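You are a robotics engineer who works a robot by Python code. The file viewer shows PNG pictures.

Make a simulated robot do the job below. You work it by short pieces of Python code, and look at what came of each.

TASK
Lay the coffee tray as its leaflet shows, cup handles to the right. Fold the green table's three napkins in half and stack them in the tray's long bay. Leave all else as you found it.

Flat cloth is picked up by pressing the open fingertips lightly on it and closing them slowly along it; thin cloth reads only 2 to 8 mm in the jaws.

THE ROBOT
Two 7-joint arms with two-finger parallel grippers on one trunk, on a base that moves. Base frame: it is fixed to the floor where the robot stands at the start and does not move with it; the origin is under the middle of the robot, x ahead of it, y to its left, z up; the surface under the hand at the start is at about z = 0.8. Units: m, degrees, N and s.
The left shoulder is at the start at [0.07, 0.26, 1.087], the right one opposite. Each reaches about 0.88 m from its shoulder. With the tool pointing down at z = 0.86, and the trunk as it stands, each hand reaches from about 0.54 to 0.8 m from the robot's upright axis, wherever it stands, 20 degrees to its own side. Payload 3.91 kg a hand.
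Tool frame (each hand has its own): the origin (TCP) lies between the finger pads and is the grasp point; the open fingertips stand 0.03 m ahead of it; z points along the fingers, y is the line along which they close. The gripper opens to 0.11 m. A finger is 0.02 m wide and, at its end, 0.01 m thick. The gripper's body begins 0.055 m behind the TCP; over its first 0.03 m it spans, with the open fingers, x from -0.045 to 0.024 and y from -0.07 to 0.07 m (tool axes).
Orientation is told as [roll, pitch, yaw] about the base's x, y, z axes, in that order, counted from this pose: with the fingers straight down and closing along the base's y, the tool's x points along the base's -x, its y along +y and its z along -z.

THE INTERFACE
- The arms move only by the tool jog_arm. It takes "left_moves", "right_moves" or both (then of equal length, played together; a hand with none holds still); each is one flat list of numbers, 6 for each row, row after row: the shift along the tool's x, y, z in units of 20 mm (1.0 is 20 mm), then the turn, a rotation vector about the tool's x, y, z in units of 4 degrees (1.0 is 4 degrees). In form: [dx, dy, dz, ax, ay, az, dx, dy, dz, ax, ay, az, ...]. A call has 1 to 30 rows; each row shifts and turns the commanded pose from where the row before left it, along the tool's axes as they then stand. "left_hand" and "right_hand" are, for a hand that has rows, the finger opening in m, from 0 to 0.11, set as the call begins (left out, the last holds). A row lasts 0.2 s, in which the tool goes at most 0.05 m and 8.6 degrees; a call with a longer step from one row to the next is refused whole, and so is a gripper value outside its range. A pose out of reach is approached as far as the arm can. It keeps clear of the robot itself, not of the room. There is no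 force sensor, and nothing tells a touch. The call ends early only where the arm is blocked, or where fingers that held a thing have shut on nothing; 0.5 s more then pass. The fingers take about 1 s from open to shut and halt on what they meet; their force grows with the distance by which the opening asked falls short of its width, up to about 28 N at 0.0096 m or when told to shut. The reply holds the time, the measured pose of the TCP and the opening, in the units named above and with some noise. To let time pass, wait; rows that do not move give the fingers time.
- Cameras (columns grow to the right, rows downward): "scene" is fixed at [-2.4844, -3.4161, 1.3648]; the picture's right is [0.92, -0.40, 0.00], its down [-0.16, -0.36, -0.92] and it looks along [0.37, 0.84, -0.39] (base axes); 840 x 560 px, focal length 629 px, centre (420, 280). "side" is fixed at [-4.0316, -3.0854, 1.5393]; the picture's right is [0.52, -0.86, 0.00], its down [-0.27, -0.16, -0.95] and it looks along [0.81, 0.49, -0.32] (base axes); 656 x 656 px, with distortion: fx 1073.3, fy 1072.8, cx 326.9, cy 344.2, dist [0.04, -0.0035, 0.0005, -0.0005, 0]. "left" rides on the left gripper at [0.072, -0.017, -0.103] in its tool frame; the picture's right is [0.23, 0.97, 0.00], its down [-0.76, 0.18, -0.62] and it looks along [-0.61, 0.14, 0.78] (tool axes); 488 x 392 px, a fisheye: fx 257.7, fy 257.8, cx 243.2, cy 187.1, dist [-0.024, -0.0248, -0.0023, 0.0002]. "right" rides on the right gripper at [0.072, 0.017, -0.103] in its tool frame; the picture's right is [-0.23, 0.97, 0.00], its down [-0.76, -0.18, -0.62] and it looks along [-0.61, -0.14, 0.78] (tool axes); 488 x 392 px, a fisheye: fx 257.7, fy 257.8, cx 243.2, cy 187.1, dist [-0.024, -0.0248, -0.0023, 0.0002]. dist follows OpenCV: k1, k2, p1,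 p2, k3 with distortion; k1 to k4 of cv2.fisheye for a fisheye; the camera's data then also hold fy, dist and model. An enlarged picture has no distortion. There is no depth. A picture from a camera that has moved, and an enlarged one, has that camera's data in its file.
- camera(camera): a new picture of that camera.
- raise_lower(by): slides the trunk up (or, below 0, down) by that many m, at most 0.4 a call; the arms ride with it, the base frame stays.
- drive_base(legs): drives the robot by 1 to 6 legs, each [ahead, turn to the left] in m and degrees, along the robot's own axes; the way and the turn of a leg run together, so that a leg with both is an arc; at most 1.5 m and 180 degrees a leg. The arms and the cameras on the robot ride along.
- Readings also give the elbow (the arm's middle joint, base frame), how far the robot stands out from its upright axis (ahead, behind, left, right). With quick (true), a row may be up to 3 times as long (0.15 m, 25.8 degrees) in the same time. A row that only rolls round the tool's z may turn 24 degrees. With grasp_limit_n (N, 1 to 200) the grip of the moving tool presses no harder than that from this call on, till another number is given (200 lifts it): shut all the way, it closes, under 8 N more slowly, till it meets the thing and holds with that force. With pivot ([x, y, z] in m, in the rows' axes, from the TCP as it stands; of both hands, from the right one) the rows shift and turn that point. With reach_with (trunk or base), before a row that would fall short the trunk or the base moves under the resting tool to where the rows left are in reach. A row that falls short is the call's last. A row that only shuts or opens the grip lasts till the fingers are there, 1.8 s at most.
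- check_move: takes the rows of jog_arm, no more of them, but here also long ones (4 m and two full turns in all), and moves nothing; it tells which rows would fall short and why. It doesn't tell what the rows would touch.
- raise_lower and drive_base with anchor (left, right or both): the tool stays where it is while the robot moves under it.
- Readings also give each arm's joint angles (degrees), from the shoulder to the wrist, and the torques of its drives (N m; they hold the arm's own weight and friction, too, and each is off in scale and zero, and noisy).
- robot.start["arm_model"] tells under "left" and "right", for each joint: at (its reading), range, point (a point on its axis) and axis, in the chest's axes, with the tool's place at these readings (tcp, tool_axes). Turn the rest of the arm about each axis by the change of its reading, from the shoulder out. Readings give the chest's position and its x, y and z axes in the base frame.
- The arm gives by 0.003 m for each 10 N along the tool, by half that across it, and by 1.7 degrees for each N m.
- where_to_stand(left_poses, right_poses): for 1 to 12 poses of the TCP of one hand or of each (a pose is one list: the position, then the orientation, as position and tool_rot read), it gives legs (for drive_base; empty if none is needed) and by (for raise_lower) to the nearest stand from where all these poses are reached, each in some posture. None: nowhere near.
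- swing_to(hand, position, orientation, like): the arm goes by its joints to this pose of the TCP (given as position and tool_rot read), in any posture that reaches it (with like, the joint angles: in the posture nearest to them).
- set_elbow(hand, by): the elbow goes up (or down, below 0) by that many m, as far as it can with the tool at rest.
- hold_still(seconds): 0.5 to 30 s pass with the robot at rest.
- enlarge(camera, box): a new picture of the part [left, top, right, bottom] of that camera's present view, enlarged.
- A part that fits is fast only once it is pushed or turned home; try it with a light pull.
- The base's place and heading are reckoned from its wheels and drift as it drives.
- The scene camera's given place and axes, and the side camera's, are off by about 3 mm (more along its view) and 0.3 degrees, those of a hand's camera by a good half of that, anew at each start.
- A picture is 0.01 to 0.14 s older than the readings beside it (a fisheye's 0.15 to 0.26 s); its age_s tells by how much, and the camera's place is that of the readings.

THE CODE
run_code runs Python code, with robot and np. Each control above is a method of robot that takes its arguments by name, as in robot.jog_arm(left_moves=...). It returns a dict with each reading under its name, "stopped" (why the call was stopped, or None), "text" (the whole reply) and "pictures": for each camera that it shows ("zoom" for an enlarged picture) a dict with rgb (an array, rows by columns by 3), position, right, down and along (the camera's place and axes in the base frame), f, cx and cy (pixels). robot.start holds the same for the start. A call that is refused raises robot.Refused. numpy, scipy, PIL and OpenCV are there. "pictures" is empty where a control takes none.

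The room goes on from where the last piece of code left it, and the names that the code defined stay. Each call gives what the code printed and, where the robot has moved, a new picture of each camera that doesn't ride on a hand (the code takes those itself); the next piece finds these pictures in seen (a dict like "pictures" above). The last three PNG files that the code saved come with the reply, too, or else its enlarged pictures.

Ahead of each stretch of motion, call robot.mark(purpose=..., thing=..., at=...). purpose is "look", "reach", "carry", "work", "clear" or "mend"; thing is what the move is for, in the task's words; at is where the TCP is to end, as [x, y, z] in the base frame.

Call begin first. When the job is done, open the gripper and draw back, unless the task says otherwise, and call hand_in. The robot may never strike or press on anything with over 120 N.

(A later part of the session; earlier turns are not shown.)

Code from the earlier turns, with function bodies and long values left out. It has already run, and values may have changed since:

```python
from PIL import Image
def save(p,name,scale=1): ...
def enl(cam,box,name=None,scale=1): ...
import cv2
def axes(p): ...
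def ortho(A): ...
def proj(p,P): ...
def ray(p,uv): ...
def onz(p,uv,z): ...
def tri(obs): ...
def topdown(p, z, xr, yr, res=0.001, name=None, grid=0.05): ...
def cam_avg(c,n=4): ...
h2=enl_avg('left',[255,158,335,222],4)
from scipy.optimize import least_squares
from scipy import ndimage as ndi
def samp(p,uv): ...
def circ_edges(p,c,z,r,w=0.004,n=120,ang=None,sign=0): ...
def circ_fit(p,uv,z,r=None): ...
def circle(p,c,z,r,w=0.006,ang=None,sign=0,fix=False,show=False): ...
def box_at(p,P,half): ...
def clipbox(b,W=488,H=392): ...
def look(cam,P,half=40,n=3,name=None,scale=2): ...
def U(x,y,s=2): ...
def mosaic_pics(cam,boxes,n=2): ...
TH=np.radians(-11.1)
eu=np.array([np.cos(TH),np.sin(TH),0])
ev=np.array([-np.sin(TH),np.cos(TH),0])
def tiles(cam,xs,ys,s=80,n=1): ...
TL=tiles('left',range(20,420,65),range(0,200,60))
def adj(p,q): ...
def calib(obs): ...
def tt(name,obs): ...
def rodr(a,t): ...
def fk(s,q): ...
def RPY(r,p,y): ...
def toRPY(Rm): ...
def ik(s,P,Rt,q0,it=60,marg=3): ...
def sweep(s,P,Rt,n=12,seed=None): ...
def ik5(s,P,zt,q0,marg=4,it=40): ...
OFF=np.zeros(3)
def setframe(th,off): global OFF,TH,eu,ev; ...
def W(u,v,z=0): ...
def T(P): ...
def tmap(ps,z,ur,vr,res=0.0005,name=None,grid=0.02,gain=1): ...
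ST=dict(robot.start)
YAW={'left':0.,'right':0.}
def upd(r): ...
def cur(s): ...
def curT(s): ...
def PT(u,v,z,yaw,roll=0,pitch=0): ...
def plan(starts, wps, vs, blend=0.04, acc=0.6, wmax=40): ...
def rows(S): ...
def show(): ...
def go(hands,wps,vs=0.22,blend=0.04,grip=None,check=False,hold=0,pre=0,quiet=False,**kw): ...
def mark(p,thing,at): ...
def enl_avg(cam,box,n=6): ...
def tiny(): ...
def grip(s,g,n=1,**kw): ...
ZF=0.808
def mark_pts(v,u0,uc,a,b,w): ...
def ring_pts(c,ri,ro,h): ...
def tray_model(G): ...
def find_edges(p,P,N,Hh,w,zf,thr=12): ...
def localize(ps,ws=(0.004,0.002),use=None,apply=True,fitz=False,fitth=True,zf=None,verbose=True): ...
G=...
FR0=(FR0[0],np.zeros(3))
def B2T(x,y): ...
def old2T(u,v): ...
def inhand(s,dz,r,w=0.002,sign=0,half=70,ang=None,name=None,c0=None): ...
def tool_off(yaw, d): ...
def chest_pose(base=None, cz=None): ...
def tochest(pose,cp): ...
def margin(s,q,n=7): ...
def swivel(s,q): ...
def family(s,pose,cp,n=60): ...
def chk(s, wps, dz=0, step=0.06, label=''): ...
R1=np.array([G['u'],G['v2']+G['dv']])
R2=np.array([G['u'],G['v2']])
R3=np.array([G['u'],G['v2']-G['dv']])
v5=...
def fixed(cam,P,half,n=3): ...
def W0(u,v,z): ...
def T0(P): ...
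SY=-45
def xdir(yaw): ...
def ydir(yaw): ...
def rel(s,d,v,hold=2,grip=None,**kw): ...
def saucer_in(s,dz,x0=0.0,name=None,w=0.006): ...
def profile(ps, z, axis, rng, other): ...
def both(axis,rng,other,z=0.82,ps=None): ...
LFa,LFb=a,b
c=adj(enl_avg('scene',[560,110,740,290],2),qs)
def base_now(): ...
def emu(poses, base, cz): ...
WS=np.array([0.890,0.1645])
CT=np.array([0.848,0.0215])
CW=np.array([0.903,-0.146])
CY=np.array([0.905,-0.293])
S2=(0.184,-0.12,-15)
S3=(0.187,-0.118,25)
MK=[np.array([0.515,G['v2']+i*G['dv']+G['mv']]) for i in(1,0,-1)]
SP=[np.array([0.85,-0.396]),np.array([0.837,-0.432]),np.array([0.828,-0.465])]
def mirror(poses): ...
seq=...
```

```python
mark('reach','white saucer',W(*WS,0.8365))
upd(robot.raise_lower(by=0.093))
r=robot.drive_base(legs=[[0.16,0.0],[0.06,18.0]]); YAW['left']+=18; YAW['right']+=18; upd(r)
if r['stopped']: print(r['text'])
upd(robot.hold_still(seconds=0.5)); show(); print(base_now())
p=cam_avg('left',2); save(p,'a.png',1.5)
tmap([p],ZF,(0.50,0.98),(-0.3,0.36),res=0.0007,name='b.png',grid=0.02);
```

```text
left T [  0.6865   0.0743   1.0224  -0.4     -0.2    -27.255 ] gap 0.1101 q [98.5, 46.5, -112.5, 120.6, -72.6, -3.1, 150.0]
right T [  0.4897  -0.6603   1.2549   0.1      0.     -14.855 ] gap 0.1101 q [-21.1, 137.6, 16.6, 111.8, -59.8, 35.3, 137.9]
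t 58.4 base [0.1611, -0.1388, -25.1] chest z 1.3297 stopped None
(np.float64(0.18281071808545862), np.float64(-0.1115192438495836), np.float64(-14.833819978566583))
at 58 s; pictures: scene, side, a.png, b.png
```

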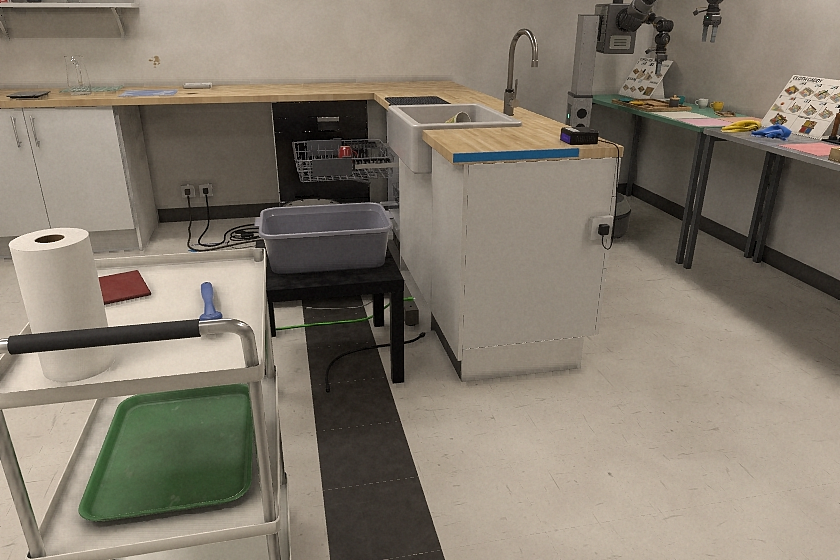

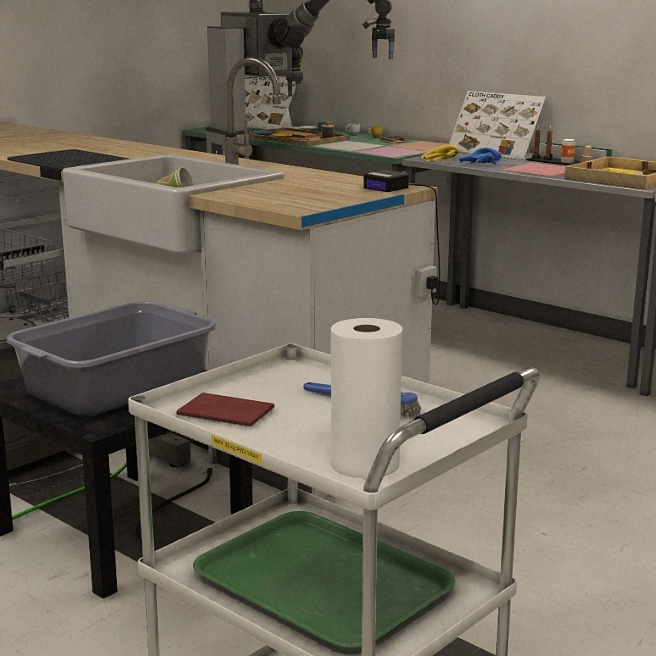

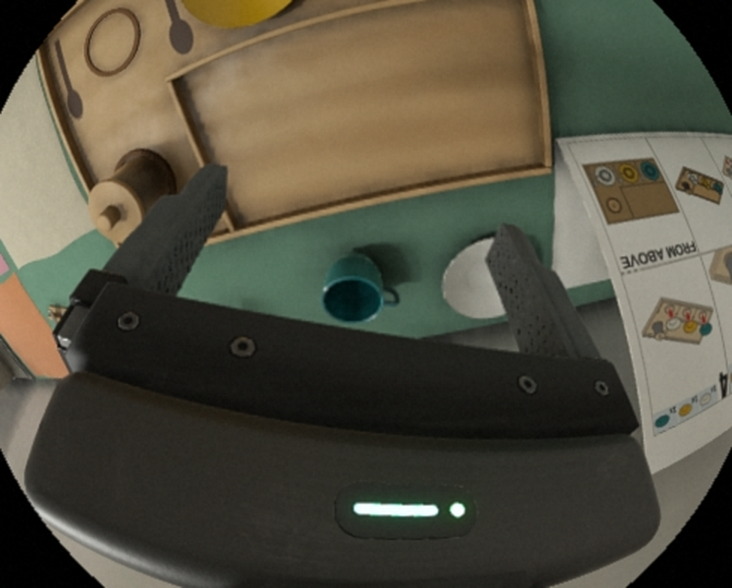

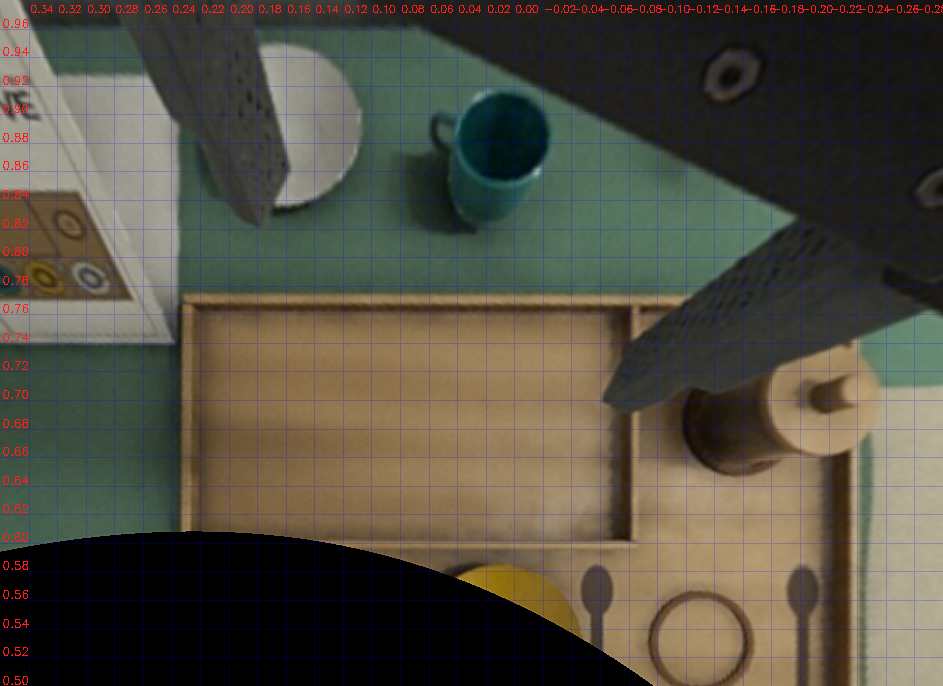

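```python
setframe(TH,(OFF-eu*0.004-ev*0.002)[:2])
vv=[look('left',W(0.535,-0.13,ZF),40),look('left',W(0.54,-0.2,ZF),36),look('left',W(0.55,-0.057,ZF),40)]
localize(vv,ws=(0.005,0.003,0.002),apply=False,fitz=True); localize(vv,ws=(0.005,0.003,0.002))
vw=[look('left',W(0.767,0.19,0.82),45),look('left',W(0.767,0.0,0.82),45),look('left',W(0.68,0.226,0.82),45)]
both('u',(0.755,0.78),(0.15,0.2)); both('u',(0.755,0.78),(-0.05,0.0)); both('v',(0.212,0.238),(0.65,0.7))
kc=look('left',W(*CT,0.84),40); ks=look('left',W(*WS,0.816),45)
q,_=circle(ks,W(*WS)[:2],0.8165,0.055,w=0.005); print('white saucer',T(q[:2]))
q,_=circle(kc,W(*CT)[:2],0.856,0.03,w=0.003,ang=(-80,80)); print('teal cup',T(q[:2]))
tmap([kc],0.85,(0.80,0.91),(-0.03,0.10),res=0.0002,name='a.png',grid=0.01);
```

```text
loc: shift [-0.0005  0.0018] at [ 0.542 -0.125] dth -0.15 zf 0.8078 n 504 med 0.00012 ids [  0   0 153   0 129 220   0]
loc: shift [-0.0004  0.0019] at [ 0.542 -0.125] dth -0.15 zf 0.8080 n 505 med 0.00012 ids [  0   0 153   0 129 221   0]
u now [(0.7732, 7.4), (0.7666, 5.0), (0.7603, 5.2)]
  ref [(0.7731, 6.5), (0.7664, 4.0), (0.7557, 2.4)]
u now [(0.7731, 8.1), (0.7665, 6.3), (0.7603, 6.2)]
  ref [(0.7787, 0.2), (0.7777, 0.1), (0.775, 0.1), (0.7733, 0.1), (0.7719, 0.2), (0.7705, 0.1), (0.769, 0.3), (0.7669, 0.2), (0.7656, 0.1), (0.7642, 0.2), (0.7618, 0.2), (0.7601, 0.2), (0.7588, 0.2), (0.7576, 0.1), (0.7565, 0.1), (0.7553, 0.1)]
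v now [(0.229, 8.1), (0.2242, 2.1), (0.2223, 2.8), (0.2176, 2.1)]
  ref [(0.2292, 10.9), (0.2227, 3.2)]
circle z=0.8165 c=(0.9025, 0.0070) D=0.1103 med 0.00018 inl 0.67
white saucer [0.8904 0.1643]
circle z=0.8560 c=(0.8361, -0.1251) D=0.0538 med 0.00003 inl 0.96
teal cup [0.8487 0.0223]
at 58 s; pictures: a.png
```

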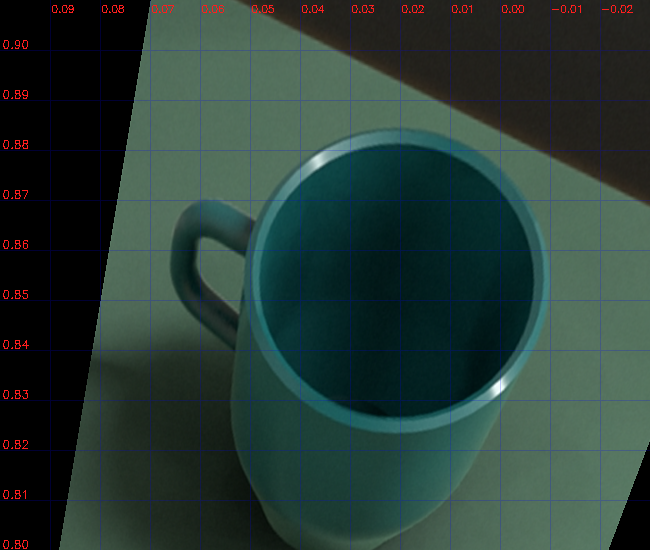

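```python
WS=np.array([0.8904,0.1643]); WY=-40; pre=WS-xdir(WY)*0.025
wp=[PT(pre[0]-0.02,pre[1]-0.02,0.91,WY),PT(*pre,0.885,WY),PT(*pre,0.865,WY)]
r=go('left',wp+[PT(*pre,0.8365,WY),PT(*WS,0.8365,WY)],check=True)
if 'every row' in r['text']:
    go('left',wp,vs=[0.2,0.12,0.08],blend=[0.04,0.015,0],hold=2)
    d,P,k=saucer_in('left',0.8165-cur('left')[2],x0=0.025)
    a=fixed('side',W0(0.89,0.2,0.95),45,2)
    Image.fromarray(np.hstack([a['rgb'],cv2.resize(k['rgb'],(656,656))]).astype(np.uint8)).save('a.png')
```

```text
10 rows: every row is in reach
left T [  0.9093   0.1479   0.8653   0.2      0.1    -39.8074] gap 0.1101 q [77.4, 24.0, -126.9, 33.4, -54.1, 25.9, 86.8]
right T [  0.4951  -0.6608   1.2548   0.1      0.     -14.7074] gap 0.1101 q [-21.0, 137.6, 16.6, 111.8, -59.8, 35.4, 137.9]
t 60.9 base [0.1611, -0.1388, -25.1] chest z 1.3293 stopped None
circle z=0.8165 c=(0.9025, 0.0057) D=0.1101 med 0.00011 inl 0.93
  at [0.8906 0.1629] in tool [ 0.0239 -0.0007  0.0488]
at 61 s; pictures: scene, side, a.png
```

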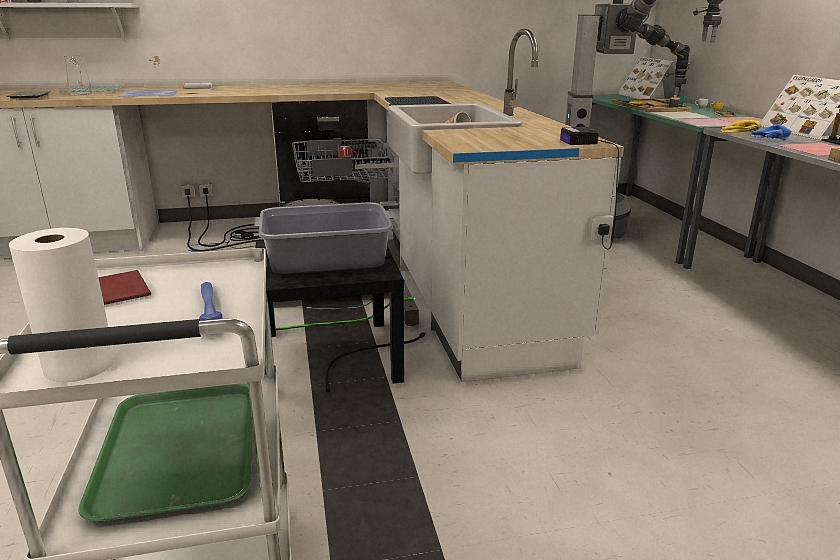

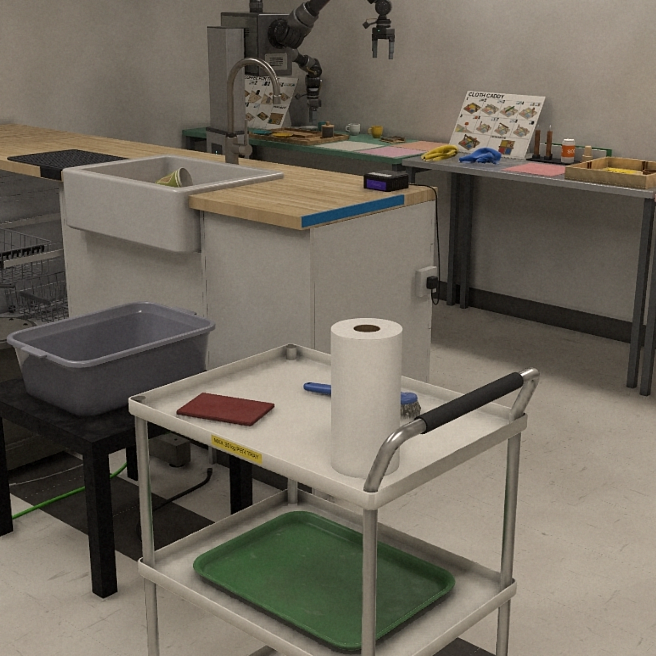

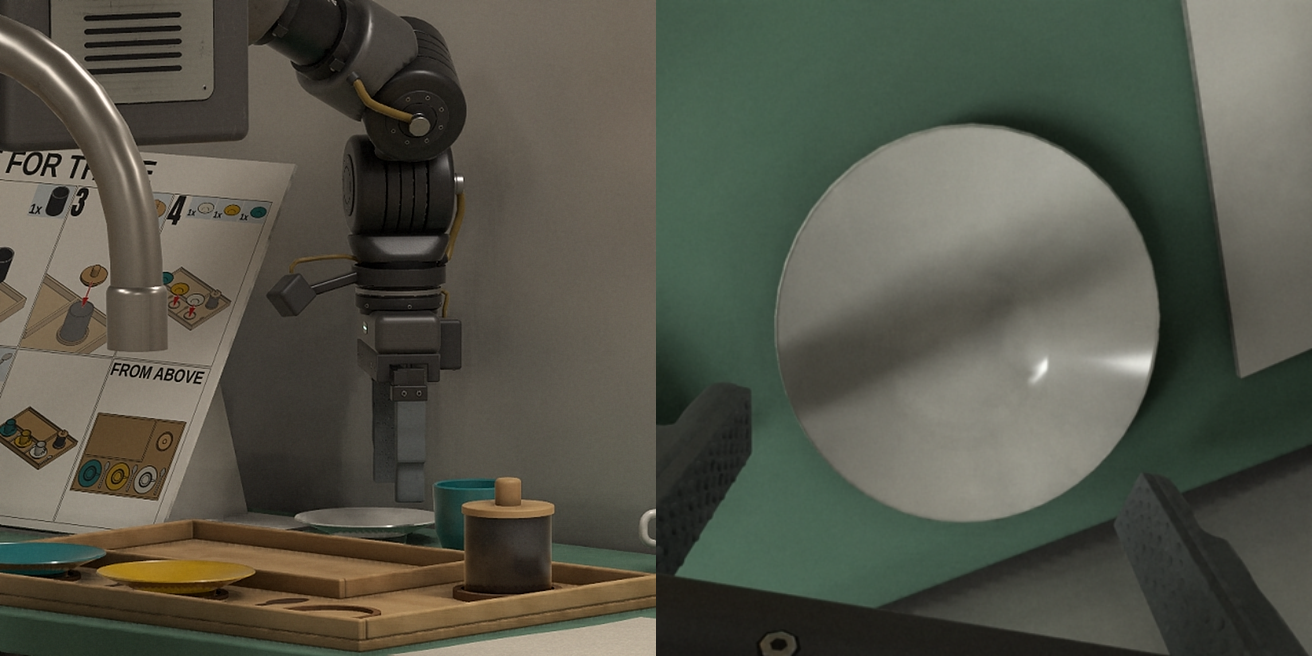

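```python
cen=P+ydir(WY)*0.0006-xdir(WY)*0.0
go('left',[PT(*(cen-xdir(WY)*0.025),0.8365,WY),PT(*cen,0.8365,WY)],vs=[0.06,0.03],blend=0.005,hold=1,quiet=True); zpick=cur('left')[2]; print(curT('left'))
d,P2,k=saucer_in('left',-0.02,name='a.png')
if abs(d[0])<0.004:
    grip('left',0.0,grasp_limit_n=15)
    tg=R3-tool_off(SY,[d[0],-0.0006])
    wp=[PT(cen[0],cen[1]-0.002,0.885,WY),PT(0.74,0.12,0.895,-42),PT(0.58,-0.03,0.89,SY),PT(*tg,0.882,SY),PT(*tg,0.866,SY)]
    r=go('left',wp,check=True)
    if 'every row' in r['text'] and ST['left_finger_gap']>0.1:
        mark('carry','white saucer',W(*R3,0.844))
        go('left',wp,vs=[0.08,0.2,0.2,0.15,0.08],blend=[0.025,0.06,0.05,0.015,0],hold=2)
        d,P,k=saucer_in('left',-0.02)
        vw=[look('left',W(0.466,-0.17,0.82),50),look('left',W(0.51,-0.2,ZF),50),look('left',W(0.55,-0.057,ZF),50),look('left',W(0.5,-0.057,ZF),50),look('left',W(0.68,-0.12,ZF),50)]
        both('u',(0.455,0.478),(-0.19,-0.14),ps=vw)
        localize(vw,apply=False,fitth=False)
        tmap(vw+[cam_avg('left',1)],ZF,(0.44,0.66),(-0.26,0.06),res=0.0005,name='b.png')
```

```text
[  0.8911   0.1635   0.8366  -0.3     -0.1    -40.2074]
circle z=0.8166 c=(0.9025, 0.0056) D=0.1106 med 0.00017 inl 0.82
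  at [0.8906 0.1629] in tool [-0.     -0.0008  0.02  ]
gap [0.1072] t 63.5 None
15 rows: every row is in reach
left T [  0.5362  -0.1282   0.8642   0.       0.2    -44.9074] gap 0.1072 q [73.4, 6.7, -115.0, 110.8, -70.3, -24.7, 163.2]
right T [  0.4955  -0.6602   1.255    0.1      0.     -14.7074] gap 0.1101 q [-21.1, 137.6, 16.6, 111.8, -59.8, 35.3, 137.9]
t 67.4 base [0.1611, -0.1388, -25.1] chest z 1.3298 stopped None
circle z=0.8442 c=(0.5015, -0.2179) D=0.1102 med 0.00014 inl 0.86
  at [ 0.5361 -0.1287] in tool [-0.0003 -0.0005  0.02  ]
u now [(0.4686, 6.0), (0.4632, 12.6)]
  ref [(0.4695, 4.4), (0.4631, 2.8), (0.4612, 7.3)]
loc: shift [0.0002 0.002 ] at [ 0.534 -0.073] dth 0.00 zf 0.8080 n 90 med 0.00005 ids [ 0  0 78  0  9  0  1]
at 67 s; pictures: scene, side, a.png, b.png
```

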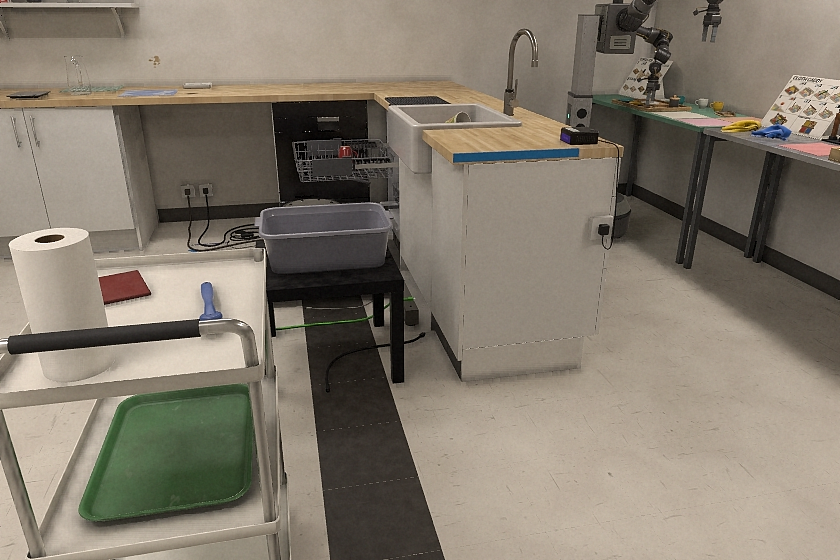

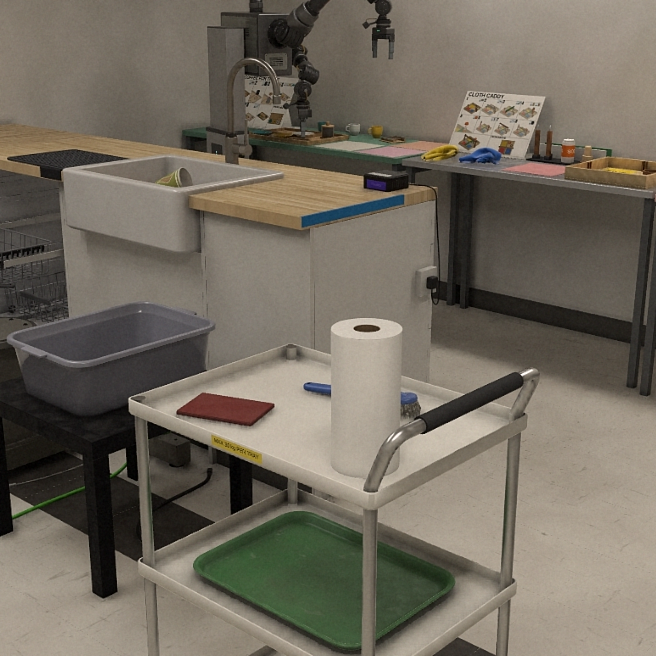

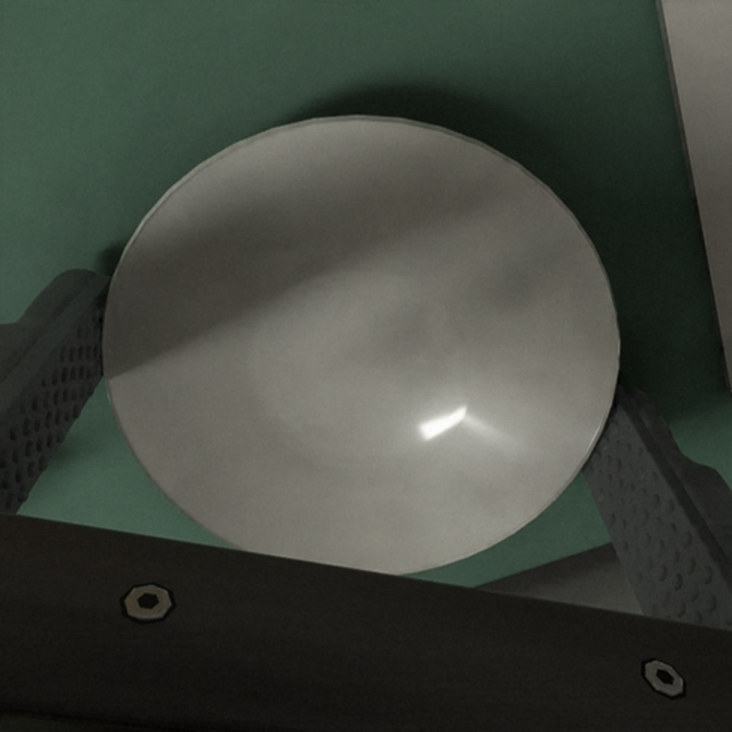

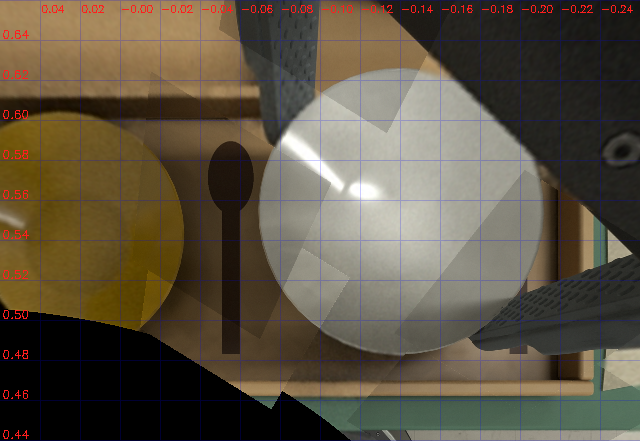

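```python
setframe(TH,(OFF+eu*0.0002+ev*0.0018)[:2])
tg=R3-tool_off(SY,[-0.0003,-0.0005])
go('left',[PT(*tg,0.855,SY),PT(*tg,0.844,SY)],vs=[0.05,0.03],blend=0.004,hold=1,quiet=True); print(curT('left'))
d,P,k=saucer_in('left',-0.02)
a=fixed('side',W0(*R3,0.82),18,3)
mark('clear','white saucer',W(*tg,0.88))
grip('left',0.11)
CT=np.array([0.8485,0.0205]); TY=-120
wp=[PT(*tg,0.865,SY),PT(*tg,0.90,SY),PT(0.66,0.0,0.935,-80),PT(*CT,0.93,TY),PT(*CT,0.905,TY)]
r=go('left',wp,check=True)
if 'every row' in r['text']:
    mark('reach','teal cup',W(*CT,0.855))
    go('left',wp,vs=[0.05,0.15,0.22,0.22,0.1],blend=[0.005,0.02,0.06,0.02,0],hold=2)
    b=fixed('side',W0(*R3,0.82),18,3)
    Image.fromarray(np.hstack([a['rgb'][184:472,:],b['rgb'][184:472,:]]).astype(np.uint8)).save('a.png')
    kc=look('left',W(*CT,0.85),80)
    q,_=circle(kc,W(*CT)[:2],0.856,0.027,w=0.002); print('teal cup',T(q[:2]))
    tmap([kc],0.847,(CT[0]-0.06,CT[0]+0.06),(CT[1]-0.06,CT[1]+0.06),res=0.0002,name='b.png',grid=0.01);
```

```text
[  0.5354  -0.1297   0.8449   0.3     -0.2    -44.9074]
circle z=0.8249 c=(0.5010, -0.2175) D=0.1106 med 0.00016 inl 0.82
  at [ 0.5353 -0.1302] in tool [-0.0003 -0.0006  0.02  ]
gap [0.1101] t 69.3 None
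14 rows: every row is in reach
left T [   0.8493    0.0202    0.9039   -0.2      -0.4    -120.0074] gap 0.1101 q [87.1, 23.9, -124.7, 66.2, -55.5, 11.6, 31.3]
right T [  0.495   -0.6627   1.2548   0.1      0.     -14.7074] gap 0.1101 q [-21.0, 137.7, 16.6, 111.7, -59.8, 35.5, 137.8]
t 73.0 base [0.1611, -0.1388, -25.1] chest z 1.3285 stopped None
circle z=0.8560 c=(0.8395, -0.1258) D=0.0539 med 0.00007 inl 0.78
teal cup [0.8519 0.0205]
at 73 s; pictures: scene, side, a.png, b.png
```

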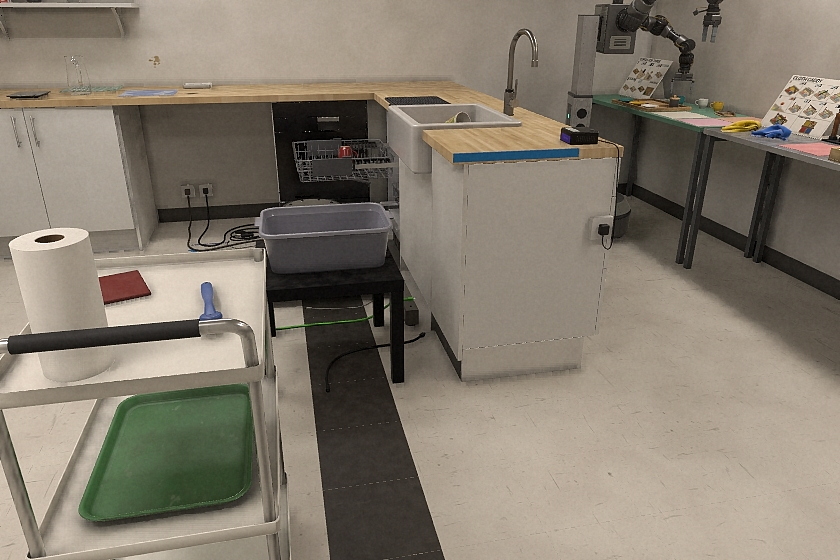

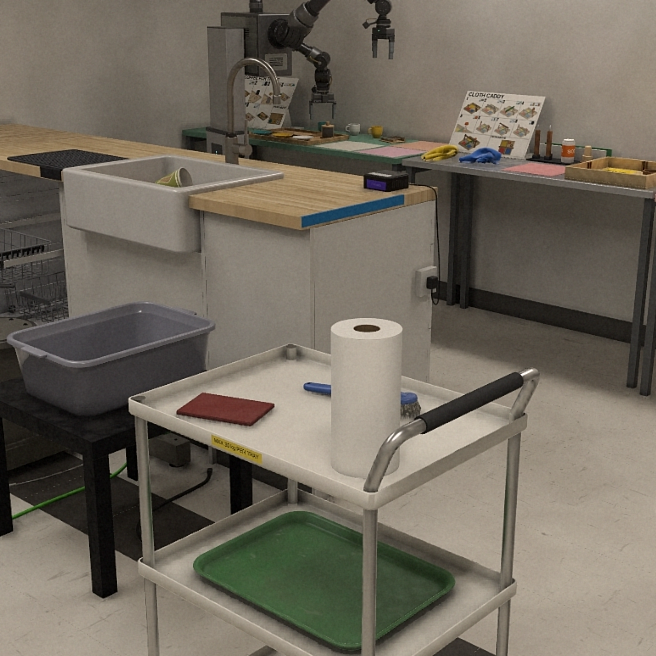

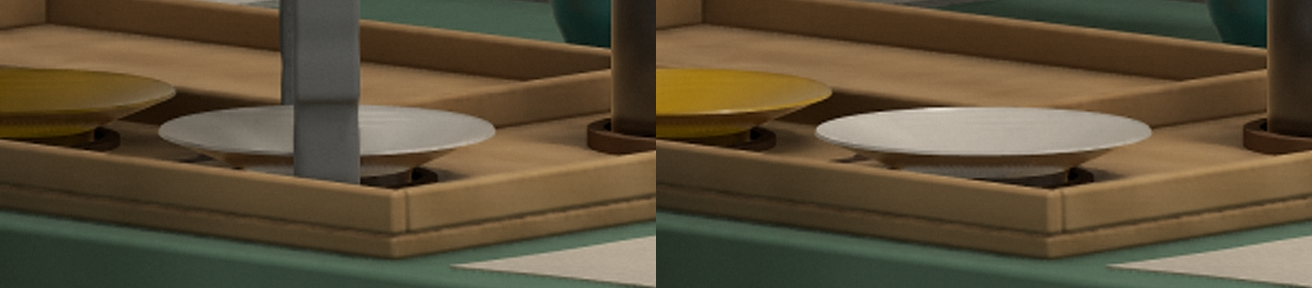

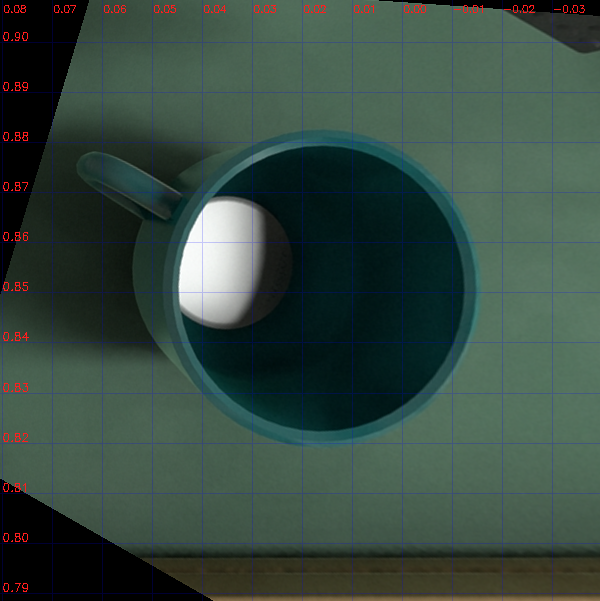

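```python
CT=np.array([0.8519,0.0205])+ydir(TY)*0.0006-xdir(TY)*0.0012
go('left',[PT(*CT,0.856,TY)],vs=0.09,quiet=True,grip=0.085); zpick=cur('left')[2]; print(curT('left'))
grip('left',0.0,grasp_limit_n=15)
PY=TY-149.3
wp=[PT(*CT,0.905,TY),PT(0.72,0.07,0.925,TY-60),PT(0.57,0.145,0.915,PY+10),PT(*R1,0.905,PY),PT(*R1,0.89,PY)]
r=go('left',wp,check=True)
if 'every row' in r['text'] and ST['left_finger_gap']>0.05:
    mark('carry','teal cup',W(*R1,0.871))
    go('left',wp,vs=[0.12,0.24,0.24,0.2,0.08],blend=[0.03,0.1,0.04,0.01,0],hold=2)
    d,q=inhand('left',0.856-zpick,0.027,w=0.003,name='b.png')
    ks=look('left',W(*R1,0.8245),110); qs_,_=circle(ks,W(*R1)[:2],0.8245,0.055,w=0.005); print('saucer',T(qs_[:2]),'cup',T(q[:2]))
    a=fixed('side',W0(*R1,0.84),18,3)
    Image.fromarray(np.hstack([a['rgb'][84:572],ks['rgb']]).astype(np.uint8)).save('a.png')
```

```text
[   0.8519    0.0193    0.8557    0.3       0.2    -120.1074]
gap [0.0582] t 75.9 None
24 rows: every row is in reach
left T [   0.537     0.1611    0.8902    0.2      -0.3    -269.5074] gap 0.0579 q [75.0, 59.4, -122.6, 133.8, -59.2, -35.7, -98.1]
right T [  0.4952  -0.6625   1.2546   0.1      0.     -14.7074] gap 0.1101 q [-21.1, 137.6, 16.5, 111.9, -59.7, 35.3, 138.0]
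t 81.0 base [0.1611, -0.1388, -25.1] chest z 1.3303 stopped None
circle z=0.8905 c=(0.5545, 0.0686) D=0.0571 med 0.00040 inl 0.65
  in tool [ 0.0002  0.0001 -0.0003]
circle z=0.8245 c=(0.5554, 0.0616) D=0.1087 med 0.00020 inl 0.80
saucer [0.5389 0.1542] cup [0.5368 0.1609]
at 81 s; pictures: scene, side, b.png, a.png
```

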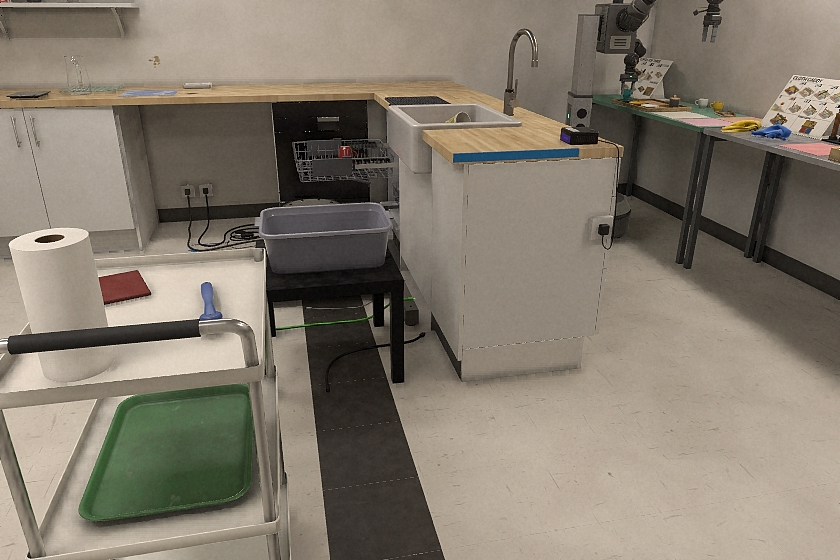

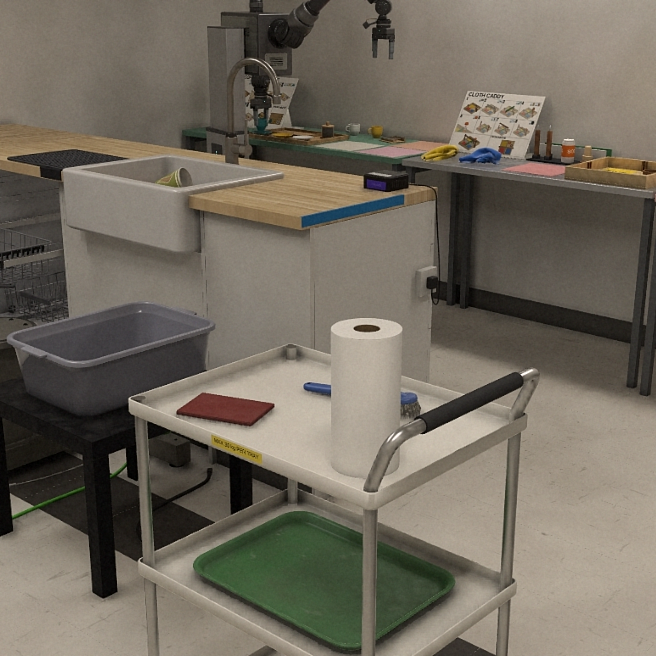

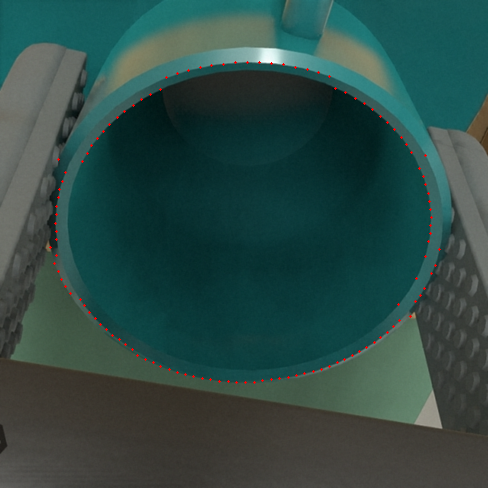

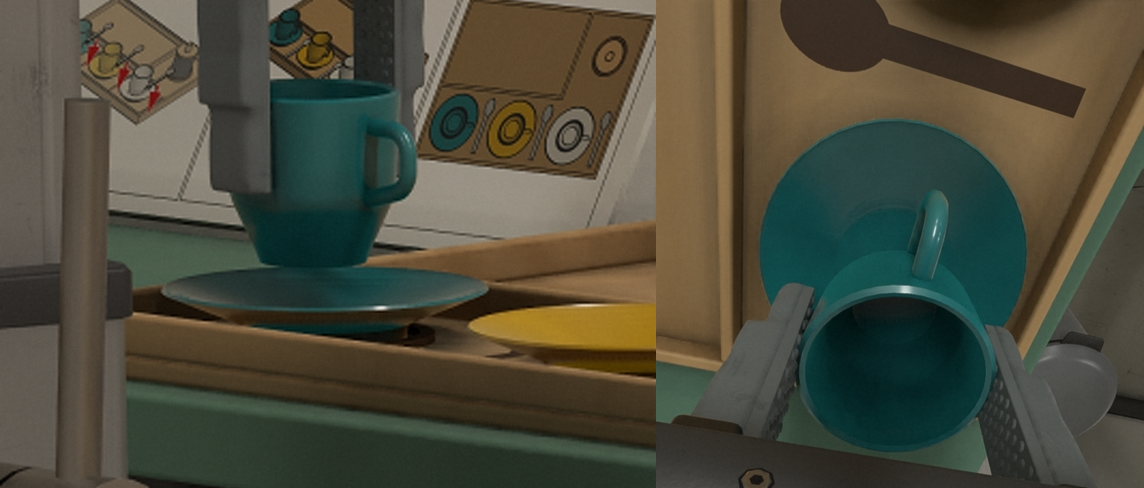

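```python
uvw=np.array([U(*p) for p in [(277,452),(300,400),(350,362),(420,340),(480,336),(540,350),(585,392),(594,425),(565,505),(440,570),(340,548),(290,505)]])
q0,_=circle(h2,(0.715,0.1887),0.8165,0.055,w=0.003)
for z in(0.806,0.808,0.81,0.812):
    q,e,f=circ_fit(h2,uvw,z); print(z,q[:2]-q0[:2],2*q[2],e)
tiny()
```

```text
circle z=0.8165 c=(0.7149, 0.1886) D=0.1100 med 0.00009 inl 0.97
0.806 [-0.0008  0.0001] 0.04898622478524099 0.00035585159464246105
0.808 [-0.0022 -0.0007] 0.048715083174075226 0.0003557275173488184
0.81 [-0.0037 -0.0016] 0.04844390987323707 0.0003556290965801012
0.812 [-0.0051 -0.0024] 0.048172718965886464 0.00035554489815850694
at 81 s; pictures: t.png
```

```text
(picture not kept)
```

```python
ct=curT('left'); tg=ct[:2]+[0.0018,-0.0048]
go('left',[PT(*tg,0.879,PY),PT(*tg,0.8695,PY)],vs=[0.05,0.025],blend=0.004,hold=1,quiet=True); print(curT('left'),ST['left_joint torques'])
a=fixed('side',W0(*R1,0.84),18,3)
ks=look('left',W(*R1,0.8245),110)
grip('left',0.08)
b=fixed('side',W0(*R1,0.84),18,3)
Image.fromarray(np.hstack([a['rgb'][84:572,130:530],b['rgb'][84:572,130:530],ks['rgb']]).astype(np.uint8)).save('a.png')
```

```text
[   0.5383    0.1558    0.8702   -0.1       0.2    -269.4074] [12.12, 4.91, 4.11, 4.21, 0.17, -0.08, 0.06]
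gap [0.08] t 82.9 None
at 83 s; pictures: scene, side, a.png
```

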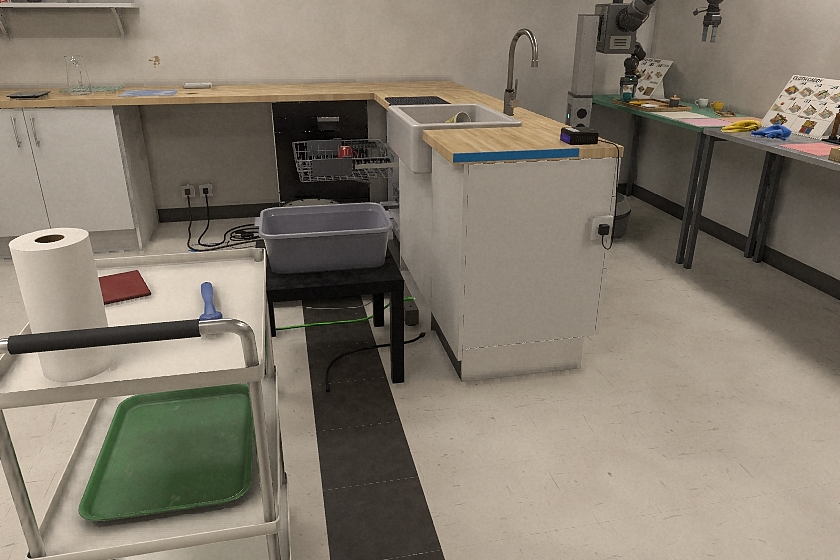

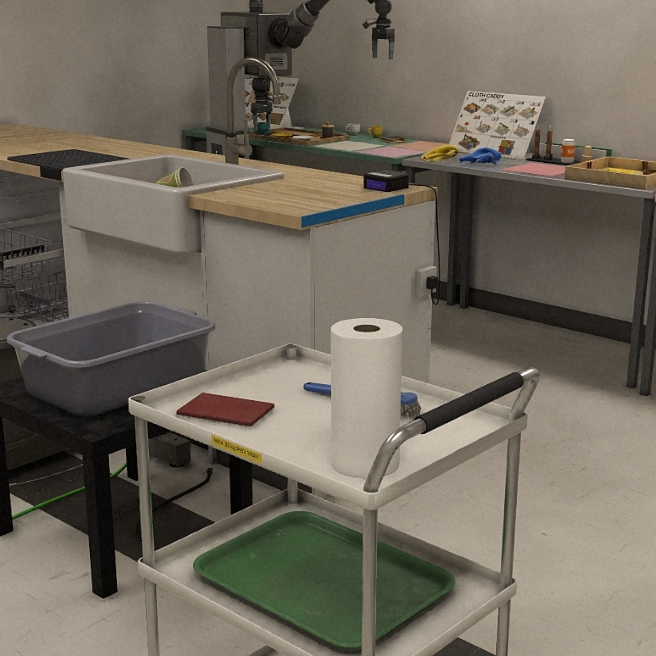

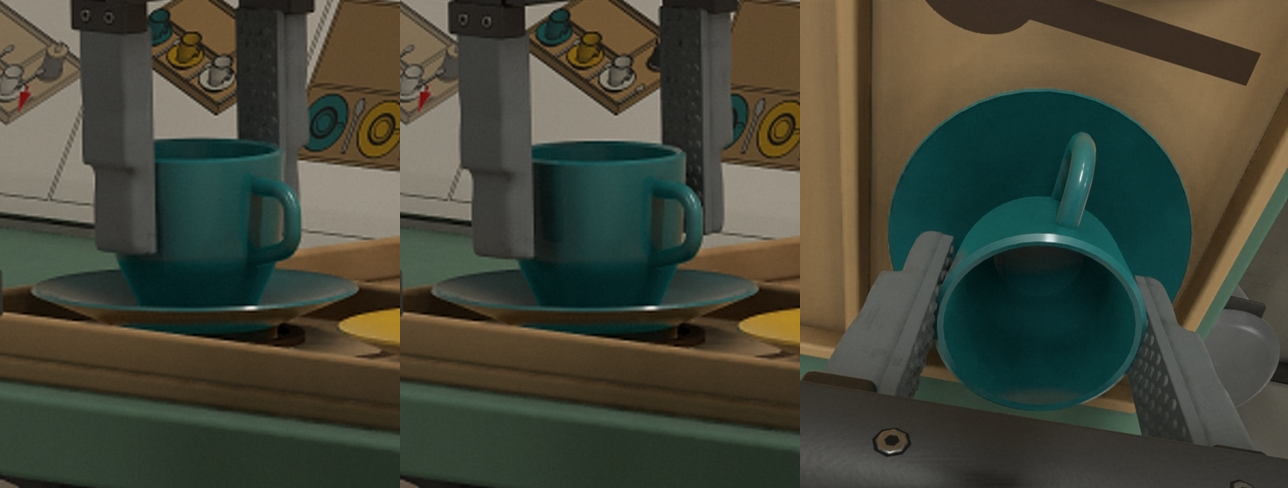

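```python
ct=curT('left')
mark('clear','teal cup',W(ct[0],ct[1],0.97))
wp=[PT(ct[0],ct[1],0.92,PY),PT(ct[0]+0.06,ct[1],0.98,PY)]
r=go('left',wp,check=True)
if 'every row' in r['text']:
    go('left',wp,vs=[0.15,0.2],blend=0.02,quiet=True)
    mark('reach','white cup',W(*CW,0.856))
    r=robot.drive_base(legs=[[0.0,40.0]]); YAW['left']+=40; YAW['right']+=40; upd(r)
    if r['stopped']: print(r['text'])
    upd(robot.hold_still(seconds=0.5)); show(); print(base_now())
    p=cam_avg('right',2); save(p,'a.png',1.5)
    tmap([p],ZF,(0.50,1.0),(-0.8,0.3),res=0.001,name='b.png',grid=0.05);
```

```text
6 rows: every row is in reach
left T [   0.3389    0.3539    0.9799   -0.1       0.2    -230.3074] gap 0.08 q [93.0, 61.5, -118.1, 136.5, -70.6, -17.2, -92.6]
right T [ 0.7695 -0.3496  1.2548  0.1     0.     23.8926] gap 0.1101 q [-21.1, 137.6, 16.5, 111.8, -59.7, 35.3, 138.0]
t 88.1 base [0.1585, -0.142, 13.9] chest z 1.3298 stopped None
(np.float64(0.18639608305407843), np.float64(-0.11417670541457811), np.float64(23.973132171486288))
at 88 s; pictures: scene, side, a.png, b.png
```

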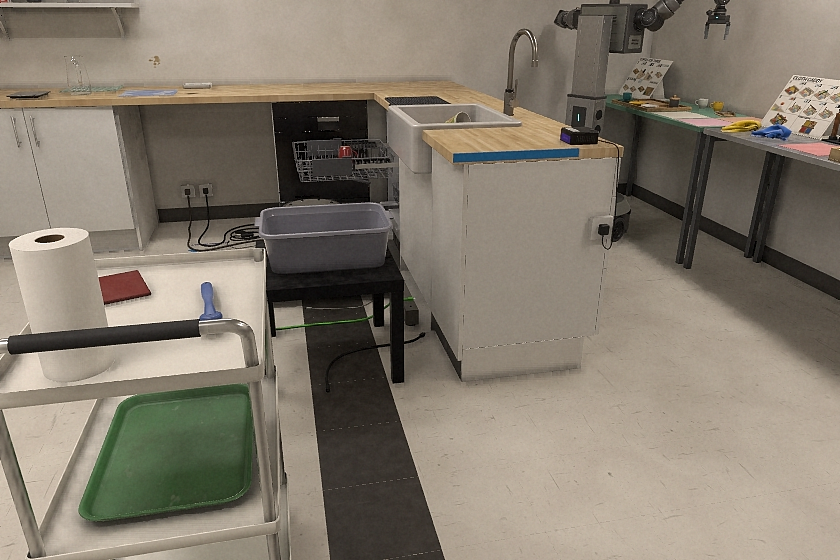

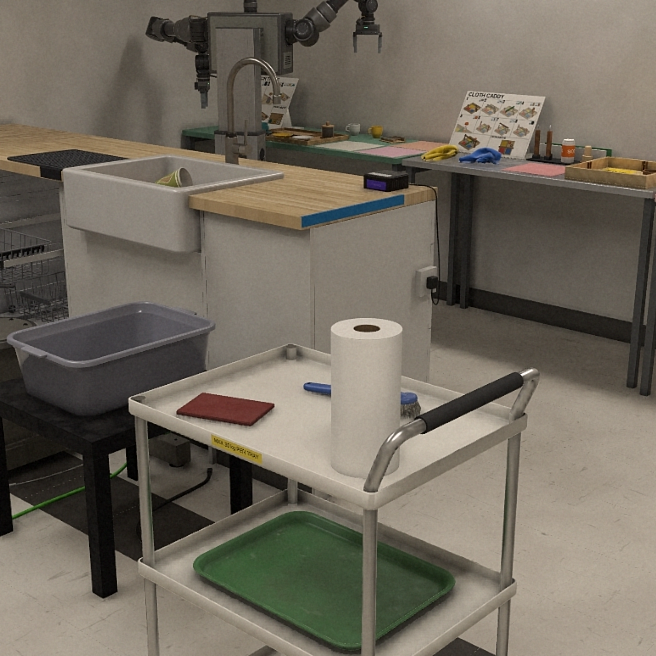

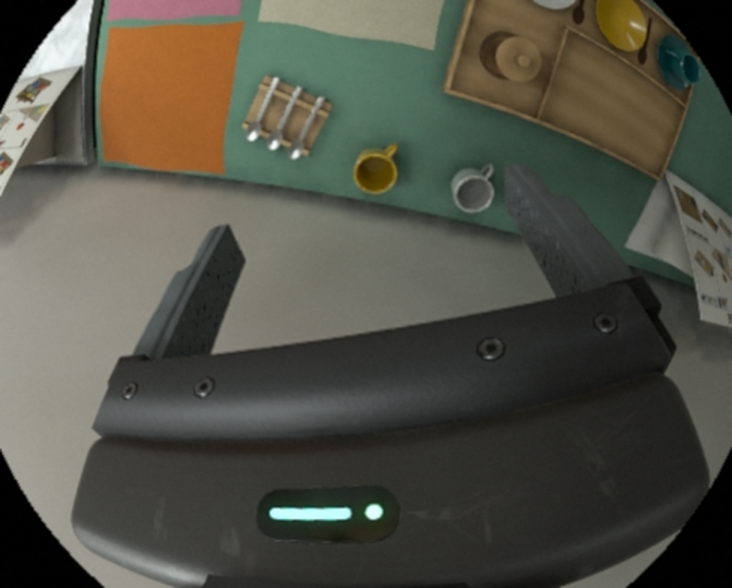

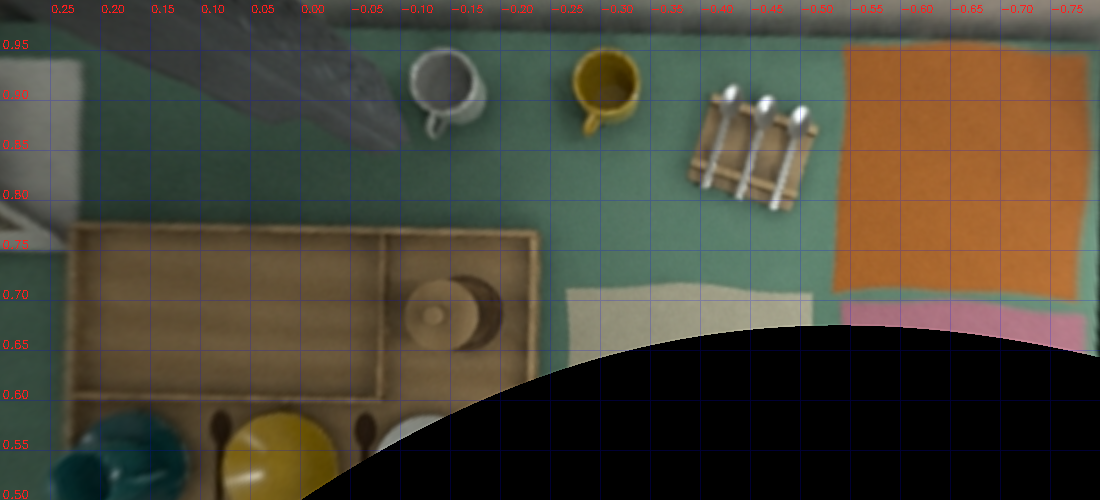

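```python
fr=(TH,OFF.copy()); setframe(*FR0)
print(profile(TL,0.82,'v',(-0.238,-0.212),(0.62,0.70))); print(profile(TL,0.82,'v',(-0.09,-0.06),(0.64,0.72)));print(profile(TL,0.82,'u',(0.59,0.62),(0.1,0.2))); setframe(*fr)
TB=dict(u0=0.4632,u1=0.7731,v0=-0.2275,v1=0.2292)
def outer_model():
    P=[];N=[]
    for v in np.linspace(TB['v0']+0.01,TB['v1']-0.01,40): P+=[(TB['u0'],v),(TB['u1'],v)]; N+=[(-1,0),(1,0)]
    for u in np.linspace(TB['u0']+0.01,TB['u1']-0.01,30): P+=[(u,TB['v0']),(u,TB['v1'])]; N+=[(0,-1),(0,1)]
    return np.array(P),np.array(N,float)
def find_outer(p,P,N,w):
    c=T(p['position']); face=((c[:2]-P)*N).sum(1)>0; z=np.where(face,ZF-0.008,ZF+0.0115)
    s=np.linspace(-w,w,61); Q=P[:,None]+N[:,None]*s[None,:,None]
    X=OFF+Q[...,:1]*eu+Q[...,1:]*ev; X[...,2]=z[:,None]
    uv=np.nan_to_num(proj(p,X)); val=samp(p,uv); ch=(val[...,1]-val[...,0])/(val[...,1]+val[...,0]+10)
    g=ndi.gaussian_filter1d(ch,1.5,axis=1,order=1); ok=~np.isnan(g).any(1)&(((X[:,30]-p['position'])@p['along'])>0.02); g=np.nan_to_num(g); i=g.argmax(1); n=np.arange(len(P))
    k=int(np.ceil(0.002/(2*w/60)))
    with np.errstate(invalid='ignore'): ok&=(i>2)&(i<58)&(ch[n,np.clip(i+k,0,60)]>0.04)&(ch[n,np.clip(i-k,0,60)]<-0.04)
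    return ok,uv[n,i],z-ZF
def loc2(ps,ws=(0.015,0.005,0.003),apply=True,fitz=False):
    th0,off0=TH,OFF.copy(); Po,No=outer_model(); Pm,Nm,Hm,ID=tray_model(G); m=np.isin(ID,[0,2,4]); Pm,Nm,Hm=Pm[m],Nm[m],Hm[m]
    for w in ws:
        obs=[]
        for p in ps:
            ok,uv,dz=find_outer(p,Po,No,w)
            if ok.sum(): obs.append((p,Po[ok],No[ok],uv[ok],dz[ok]))
            if w<=0.003:
                ok,uv,dz=find_edges(p,Pm,Nm,Hm,w,ZF)
                if ok.sum(): obs.append((p,Pm[ok],Nm[ok],uv[ok],dz[ok]))
        C=np.array([0.62,0.0]); NN=np.concatenate([o[2] for o in obs])
        def f(q):
            out=[]; c,s=np.cos(q[2]),np.sin(q[2]); Rm=np.array([[c,-s],[s,c]])
            for p,P,N,uv,dz in obs:
                X=onz(p,uv,ZF+dz+q[3])-OFF; Y=np.c_[X@eu,X@ev]; out.append(((Y-((P-C)@Rm.T+C+q[:2]))*(N@Rm.T)).sum(1))
            return np.r_[np.concatenate(out),q[3]*(0.05 if fitz else 100),q[2]*0.002,q[:2]*0.01]
        s=least_squares(f,np.zeros(4),loss='cauchy',f_scale=max(0.0004,w/5),x_scale=1e-3); q=s.x
        Cw=W(*(C+q[:2])); setframe(TH+q[2],[0,0]); setframe(TH,(Cw-W(*C))[:2])
    Cw=W(*C); th1,off1=TH,OFF.copy(); setframe(th0,off0); d=T(Cw)[:2]-C
    print('loc2: shift',np.round(d,4),'dth %.2f'%np.degrees(th1-th0),'dz %.4f'%q[3],'n_u',(abs(NN[:,0])>0.7).sum(),'n_v',(abs(NN[:,1])>0.7).sum(),'med %.5f'%np.median(np.abs(s.fun)))
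    if apply: setframe(th1,off1)
vv=[look('right',W(u,v,0.81),34,n=2) for u,v in[(0.72,-0.17),(0.72,0.0),(0.70,0.17),(0.56,0.05)]]
loc2(vv,apply=False,fitz=True); loc2(vv)
kw_=look('right',W(0.89,-0.146,0.84),30); ky_=look('right',W(0.89,-0.293,0.84),30); ksp=look('right',W(0.85,-0.44,0.82),36); kor=look('right',W(0.83,-0.645,0.8),55)
q,_=circle(kw_,W(*CW)[:2],0.856,0.03,w=0.006,ang=(-120,100)); print('white',T(q[:2]))
q,_=circle(ky_,W(*CY)[:2],0.856,0.03,w=0.006,ang=(-120,100)); print('yellow',T(q[:2]))
tmap([kw_,ky_],0.847,(0.83,0.95),(-0.34,-0.09),res=0.00025,name='a.png',grid=0.01)
tmap([ksp],0.818,(0.77,0.93),(-0.53,-0.36),res=0.0002,name='b.png',grid=0.01);
```

```text
[(np.float64(-0.2223), np.float64(5.0)), (np.float64(-0.2233), np.float64(5.0)), (np.float64(-0.2282), np.float64(9.6)), (np.float64(-0.2377), np.float64(4.0))]
[(np.float64(-0.0626), np.float64(1.9)), (np.float64(-0.0662), np.float64(1.5)), (np.float64(-0.0672), np.float64(3.6)), (np.float64(-0.0742), np.float64(4.7)), (np.float64(-0.0783), np.float64(1.5)), (np.float64(-0.0793), np.float64(3.7))]
[(np.float64(0.6069), np.float64(2.8)), (np.float64(0.6013), np.float64(5.6)), (np.float64(0.595), np.float64(5.2))]
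loc2: shift [ 0.0004 -0.0097] dth -1.07 dz 0.0033 n_u 138 n_v 155 med 0.00029
loc2: shift [ 0.0006 -0.0068] dth -1.15 dz 0.0000 n_u 126 n_v 102 med 0.00041
circle z=0.8560 c=(0.8554, -0.3126) D=0.0602 med 0.00010 inl 0.78
white [ 0.9033 -0.148 ]
circle z=0.8560 c=(0.8284, -0.4593) D=0.0601 med 0.00007 inl 0.80
yellow [ 0.9059 -0.2971]
at 88 s; pictures: a.png, b.png
```

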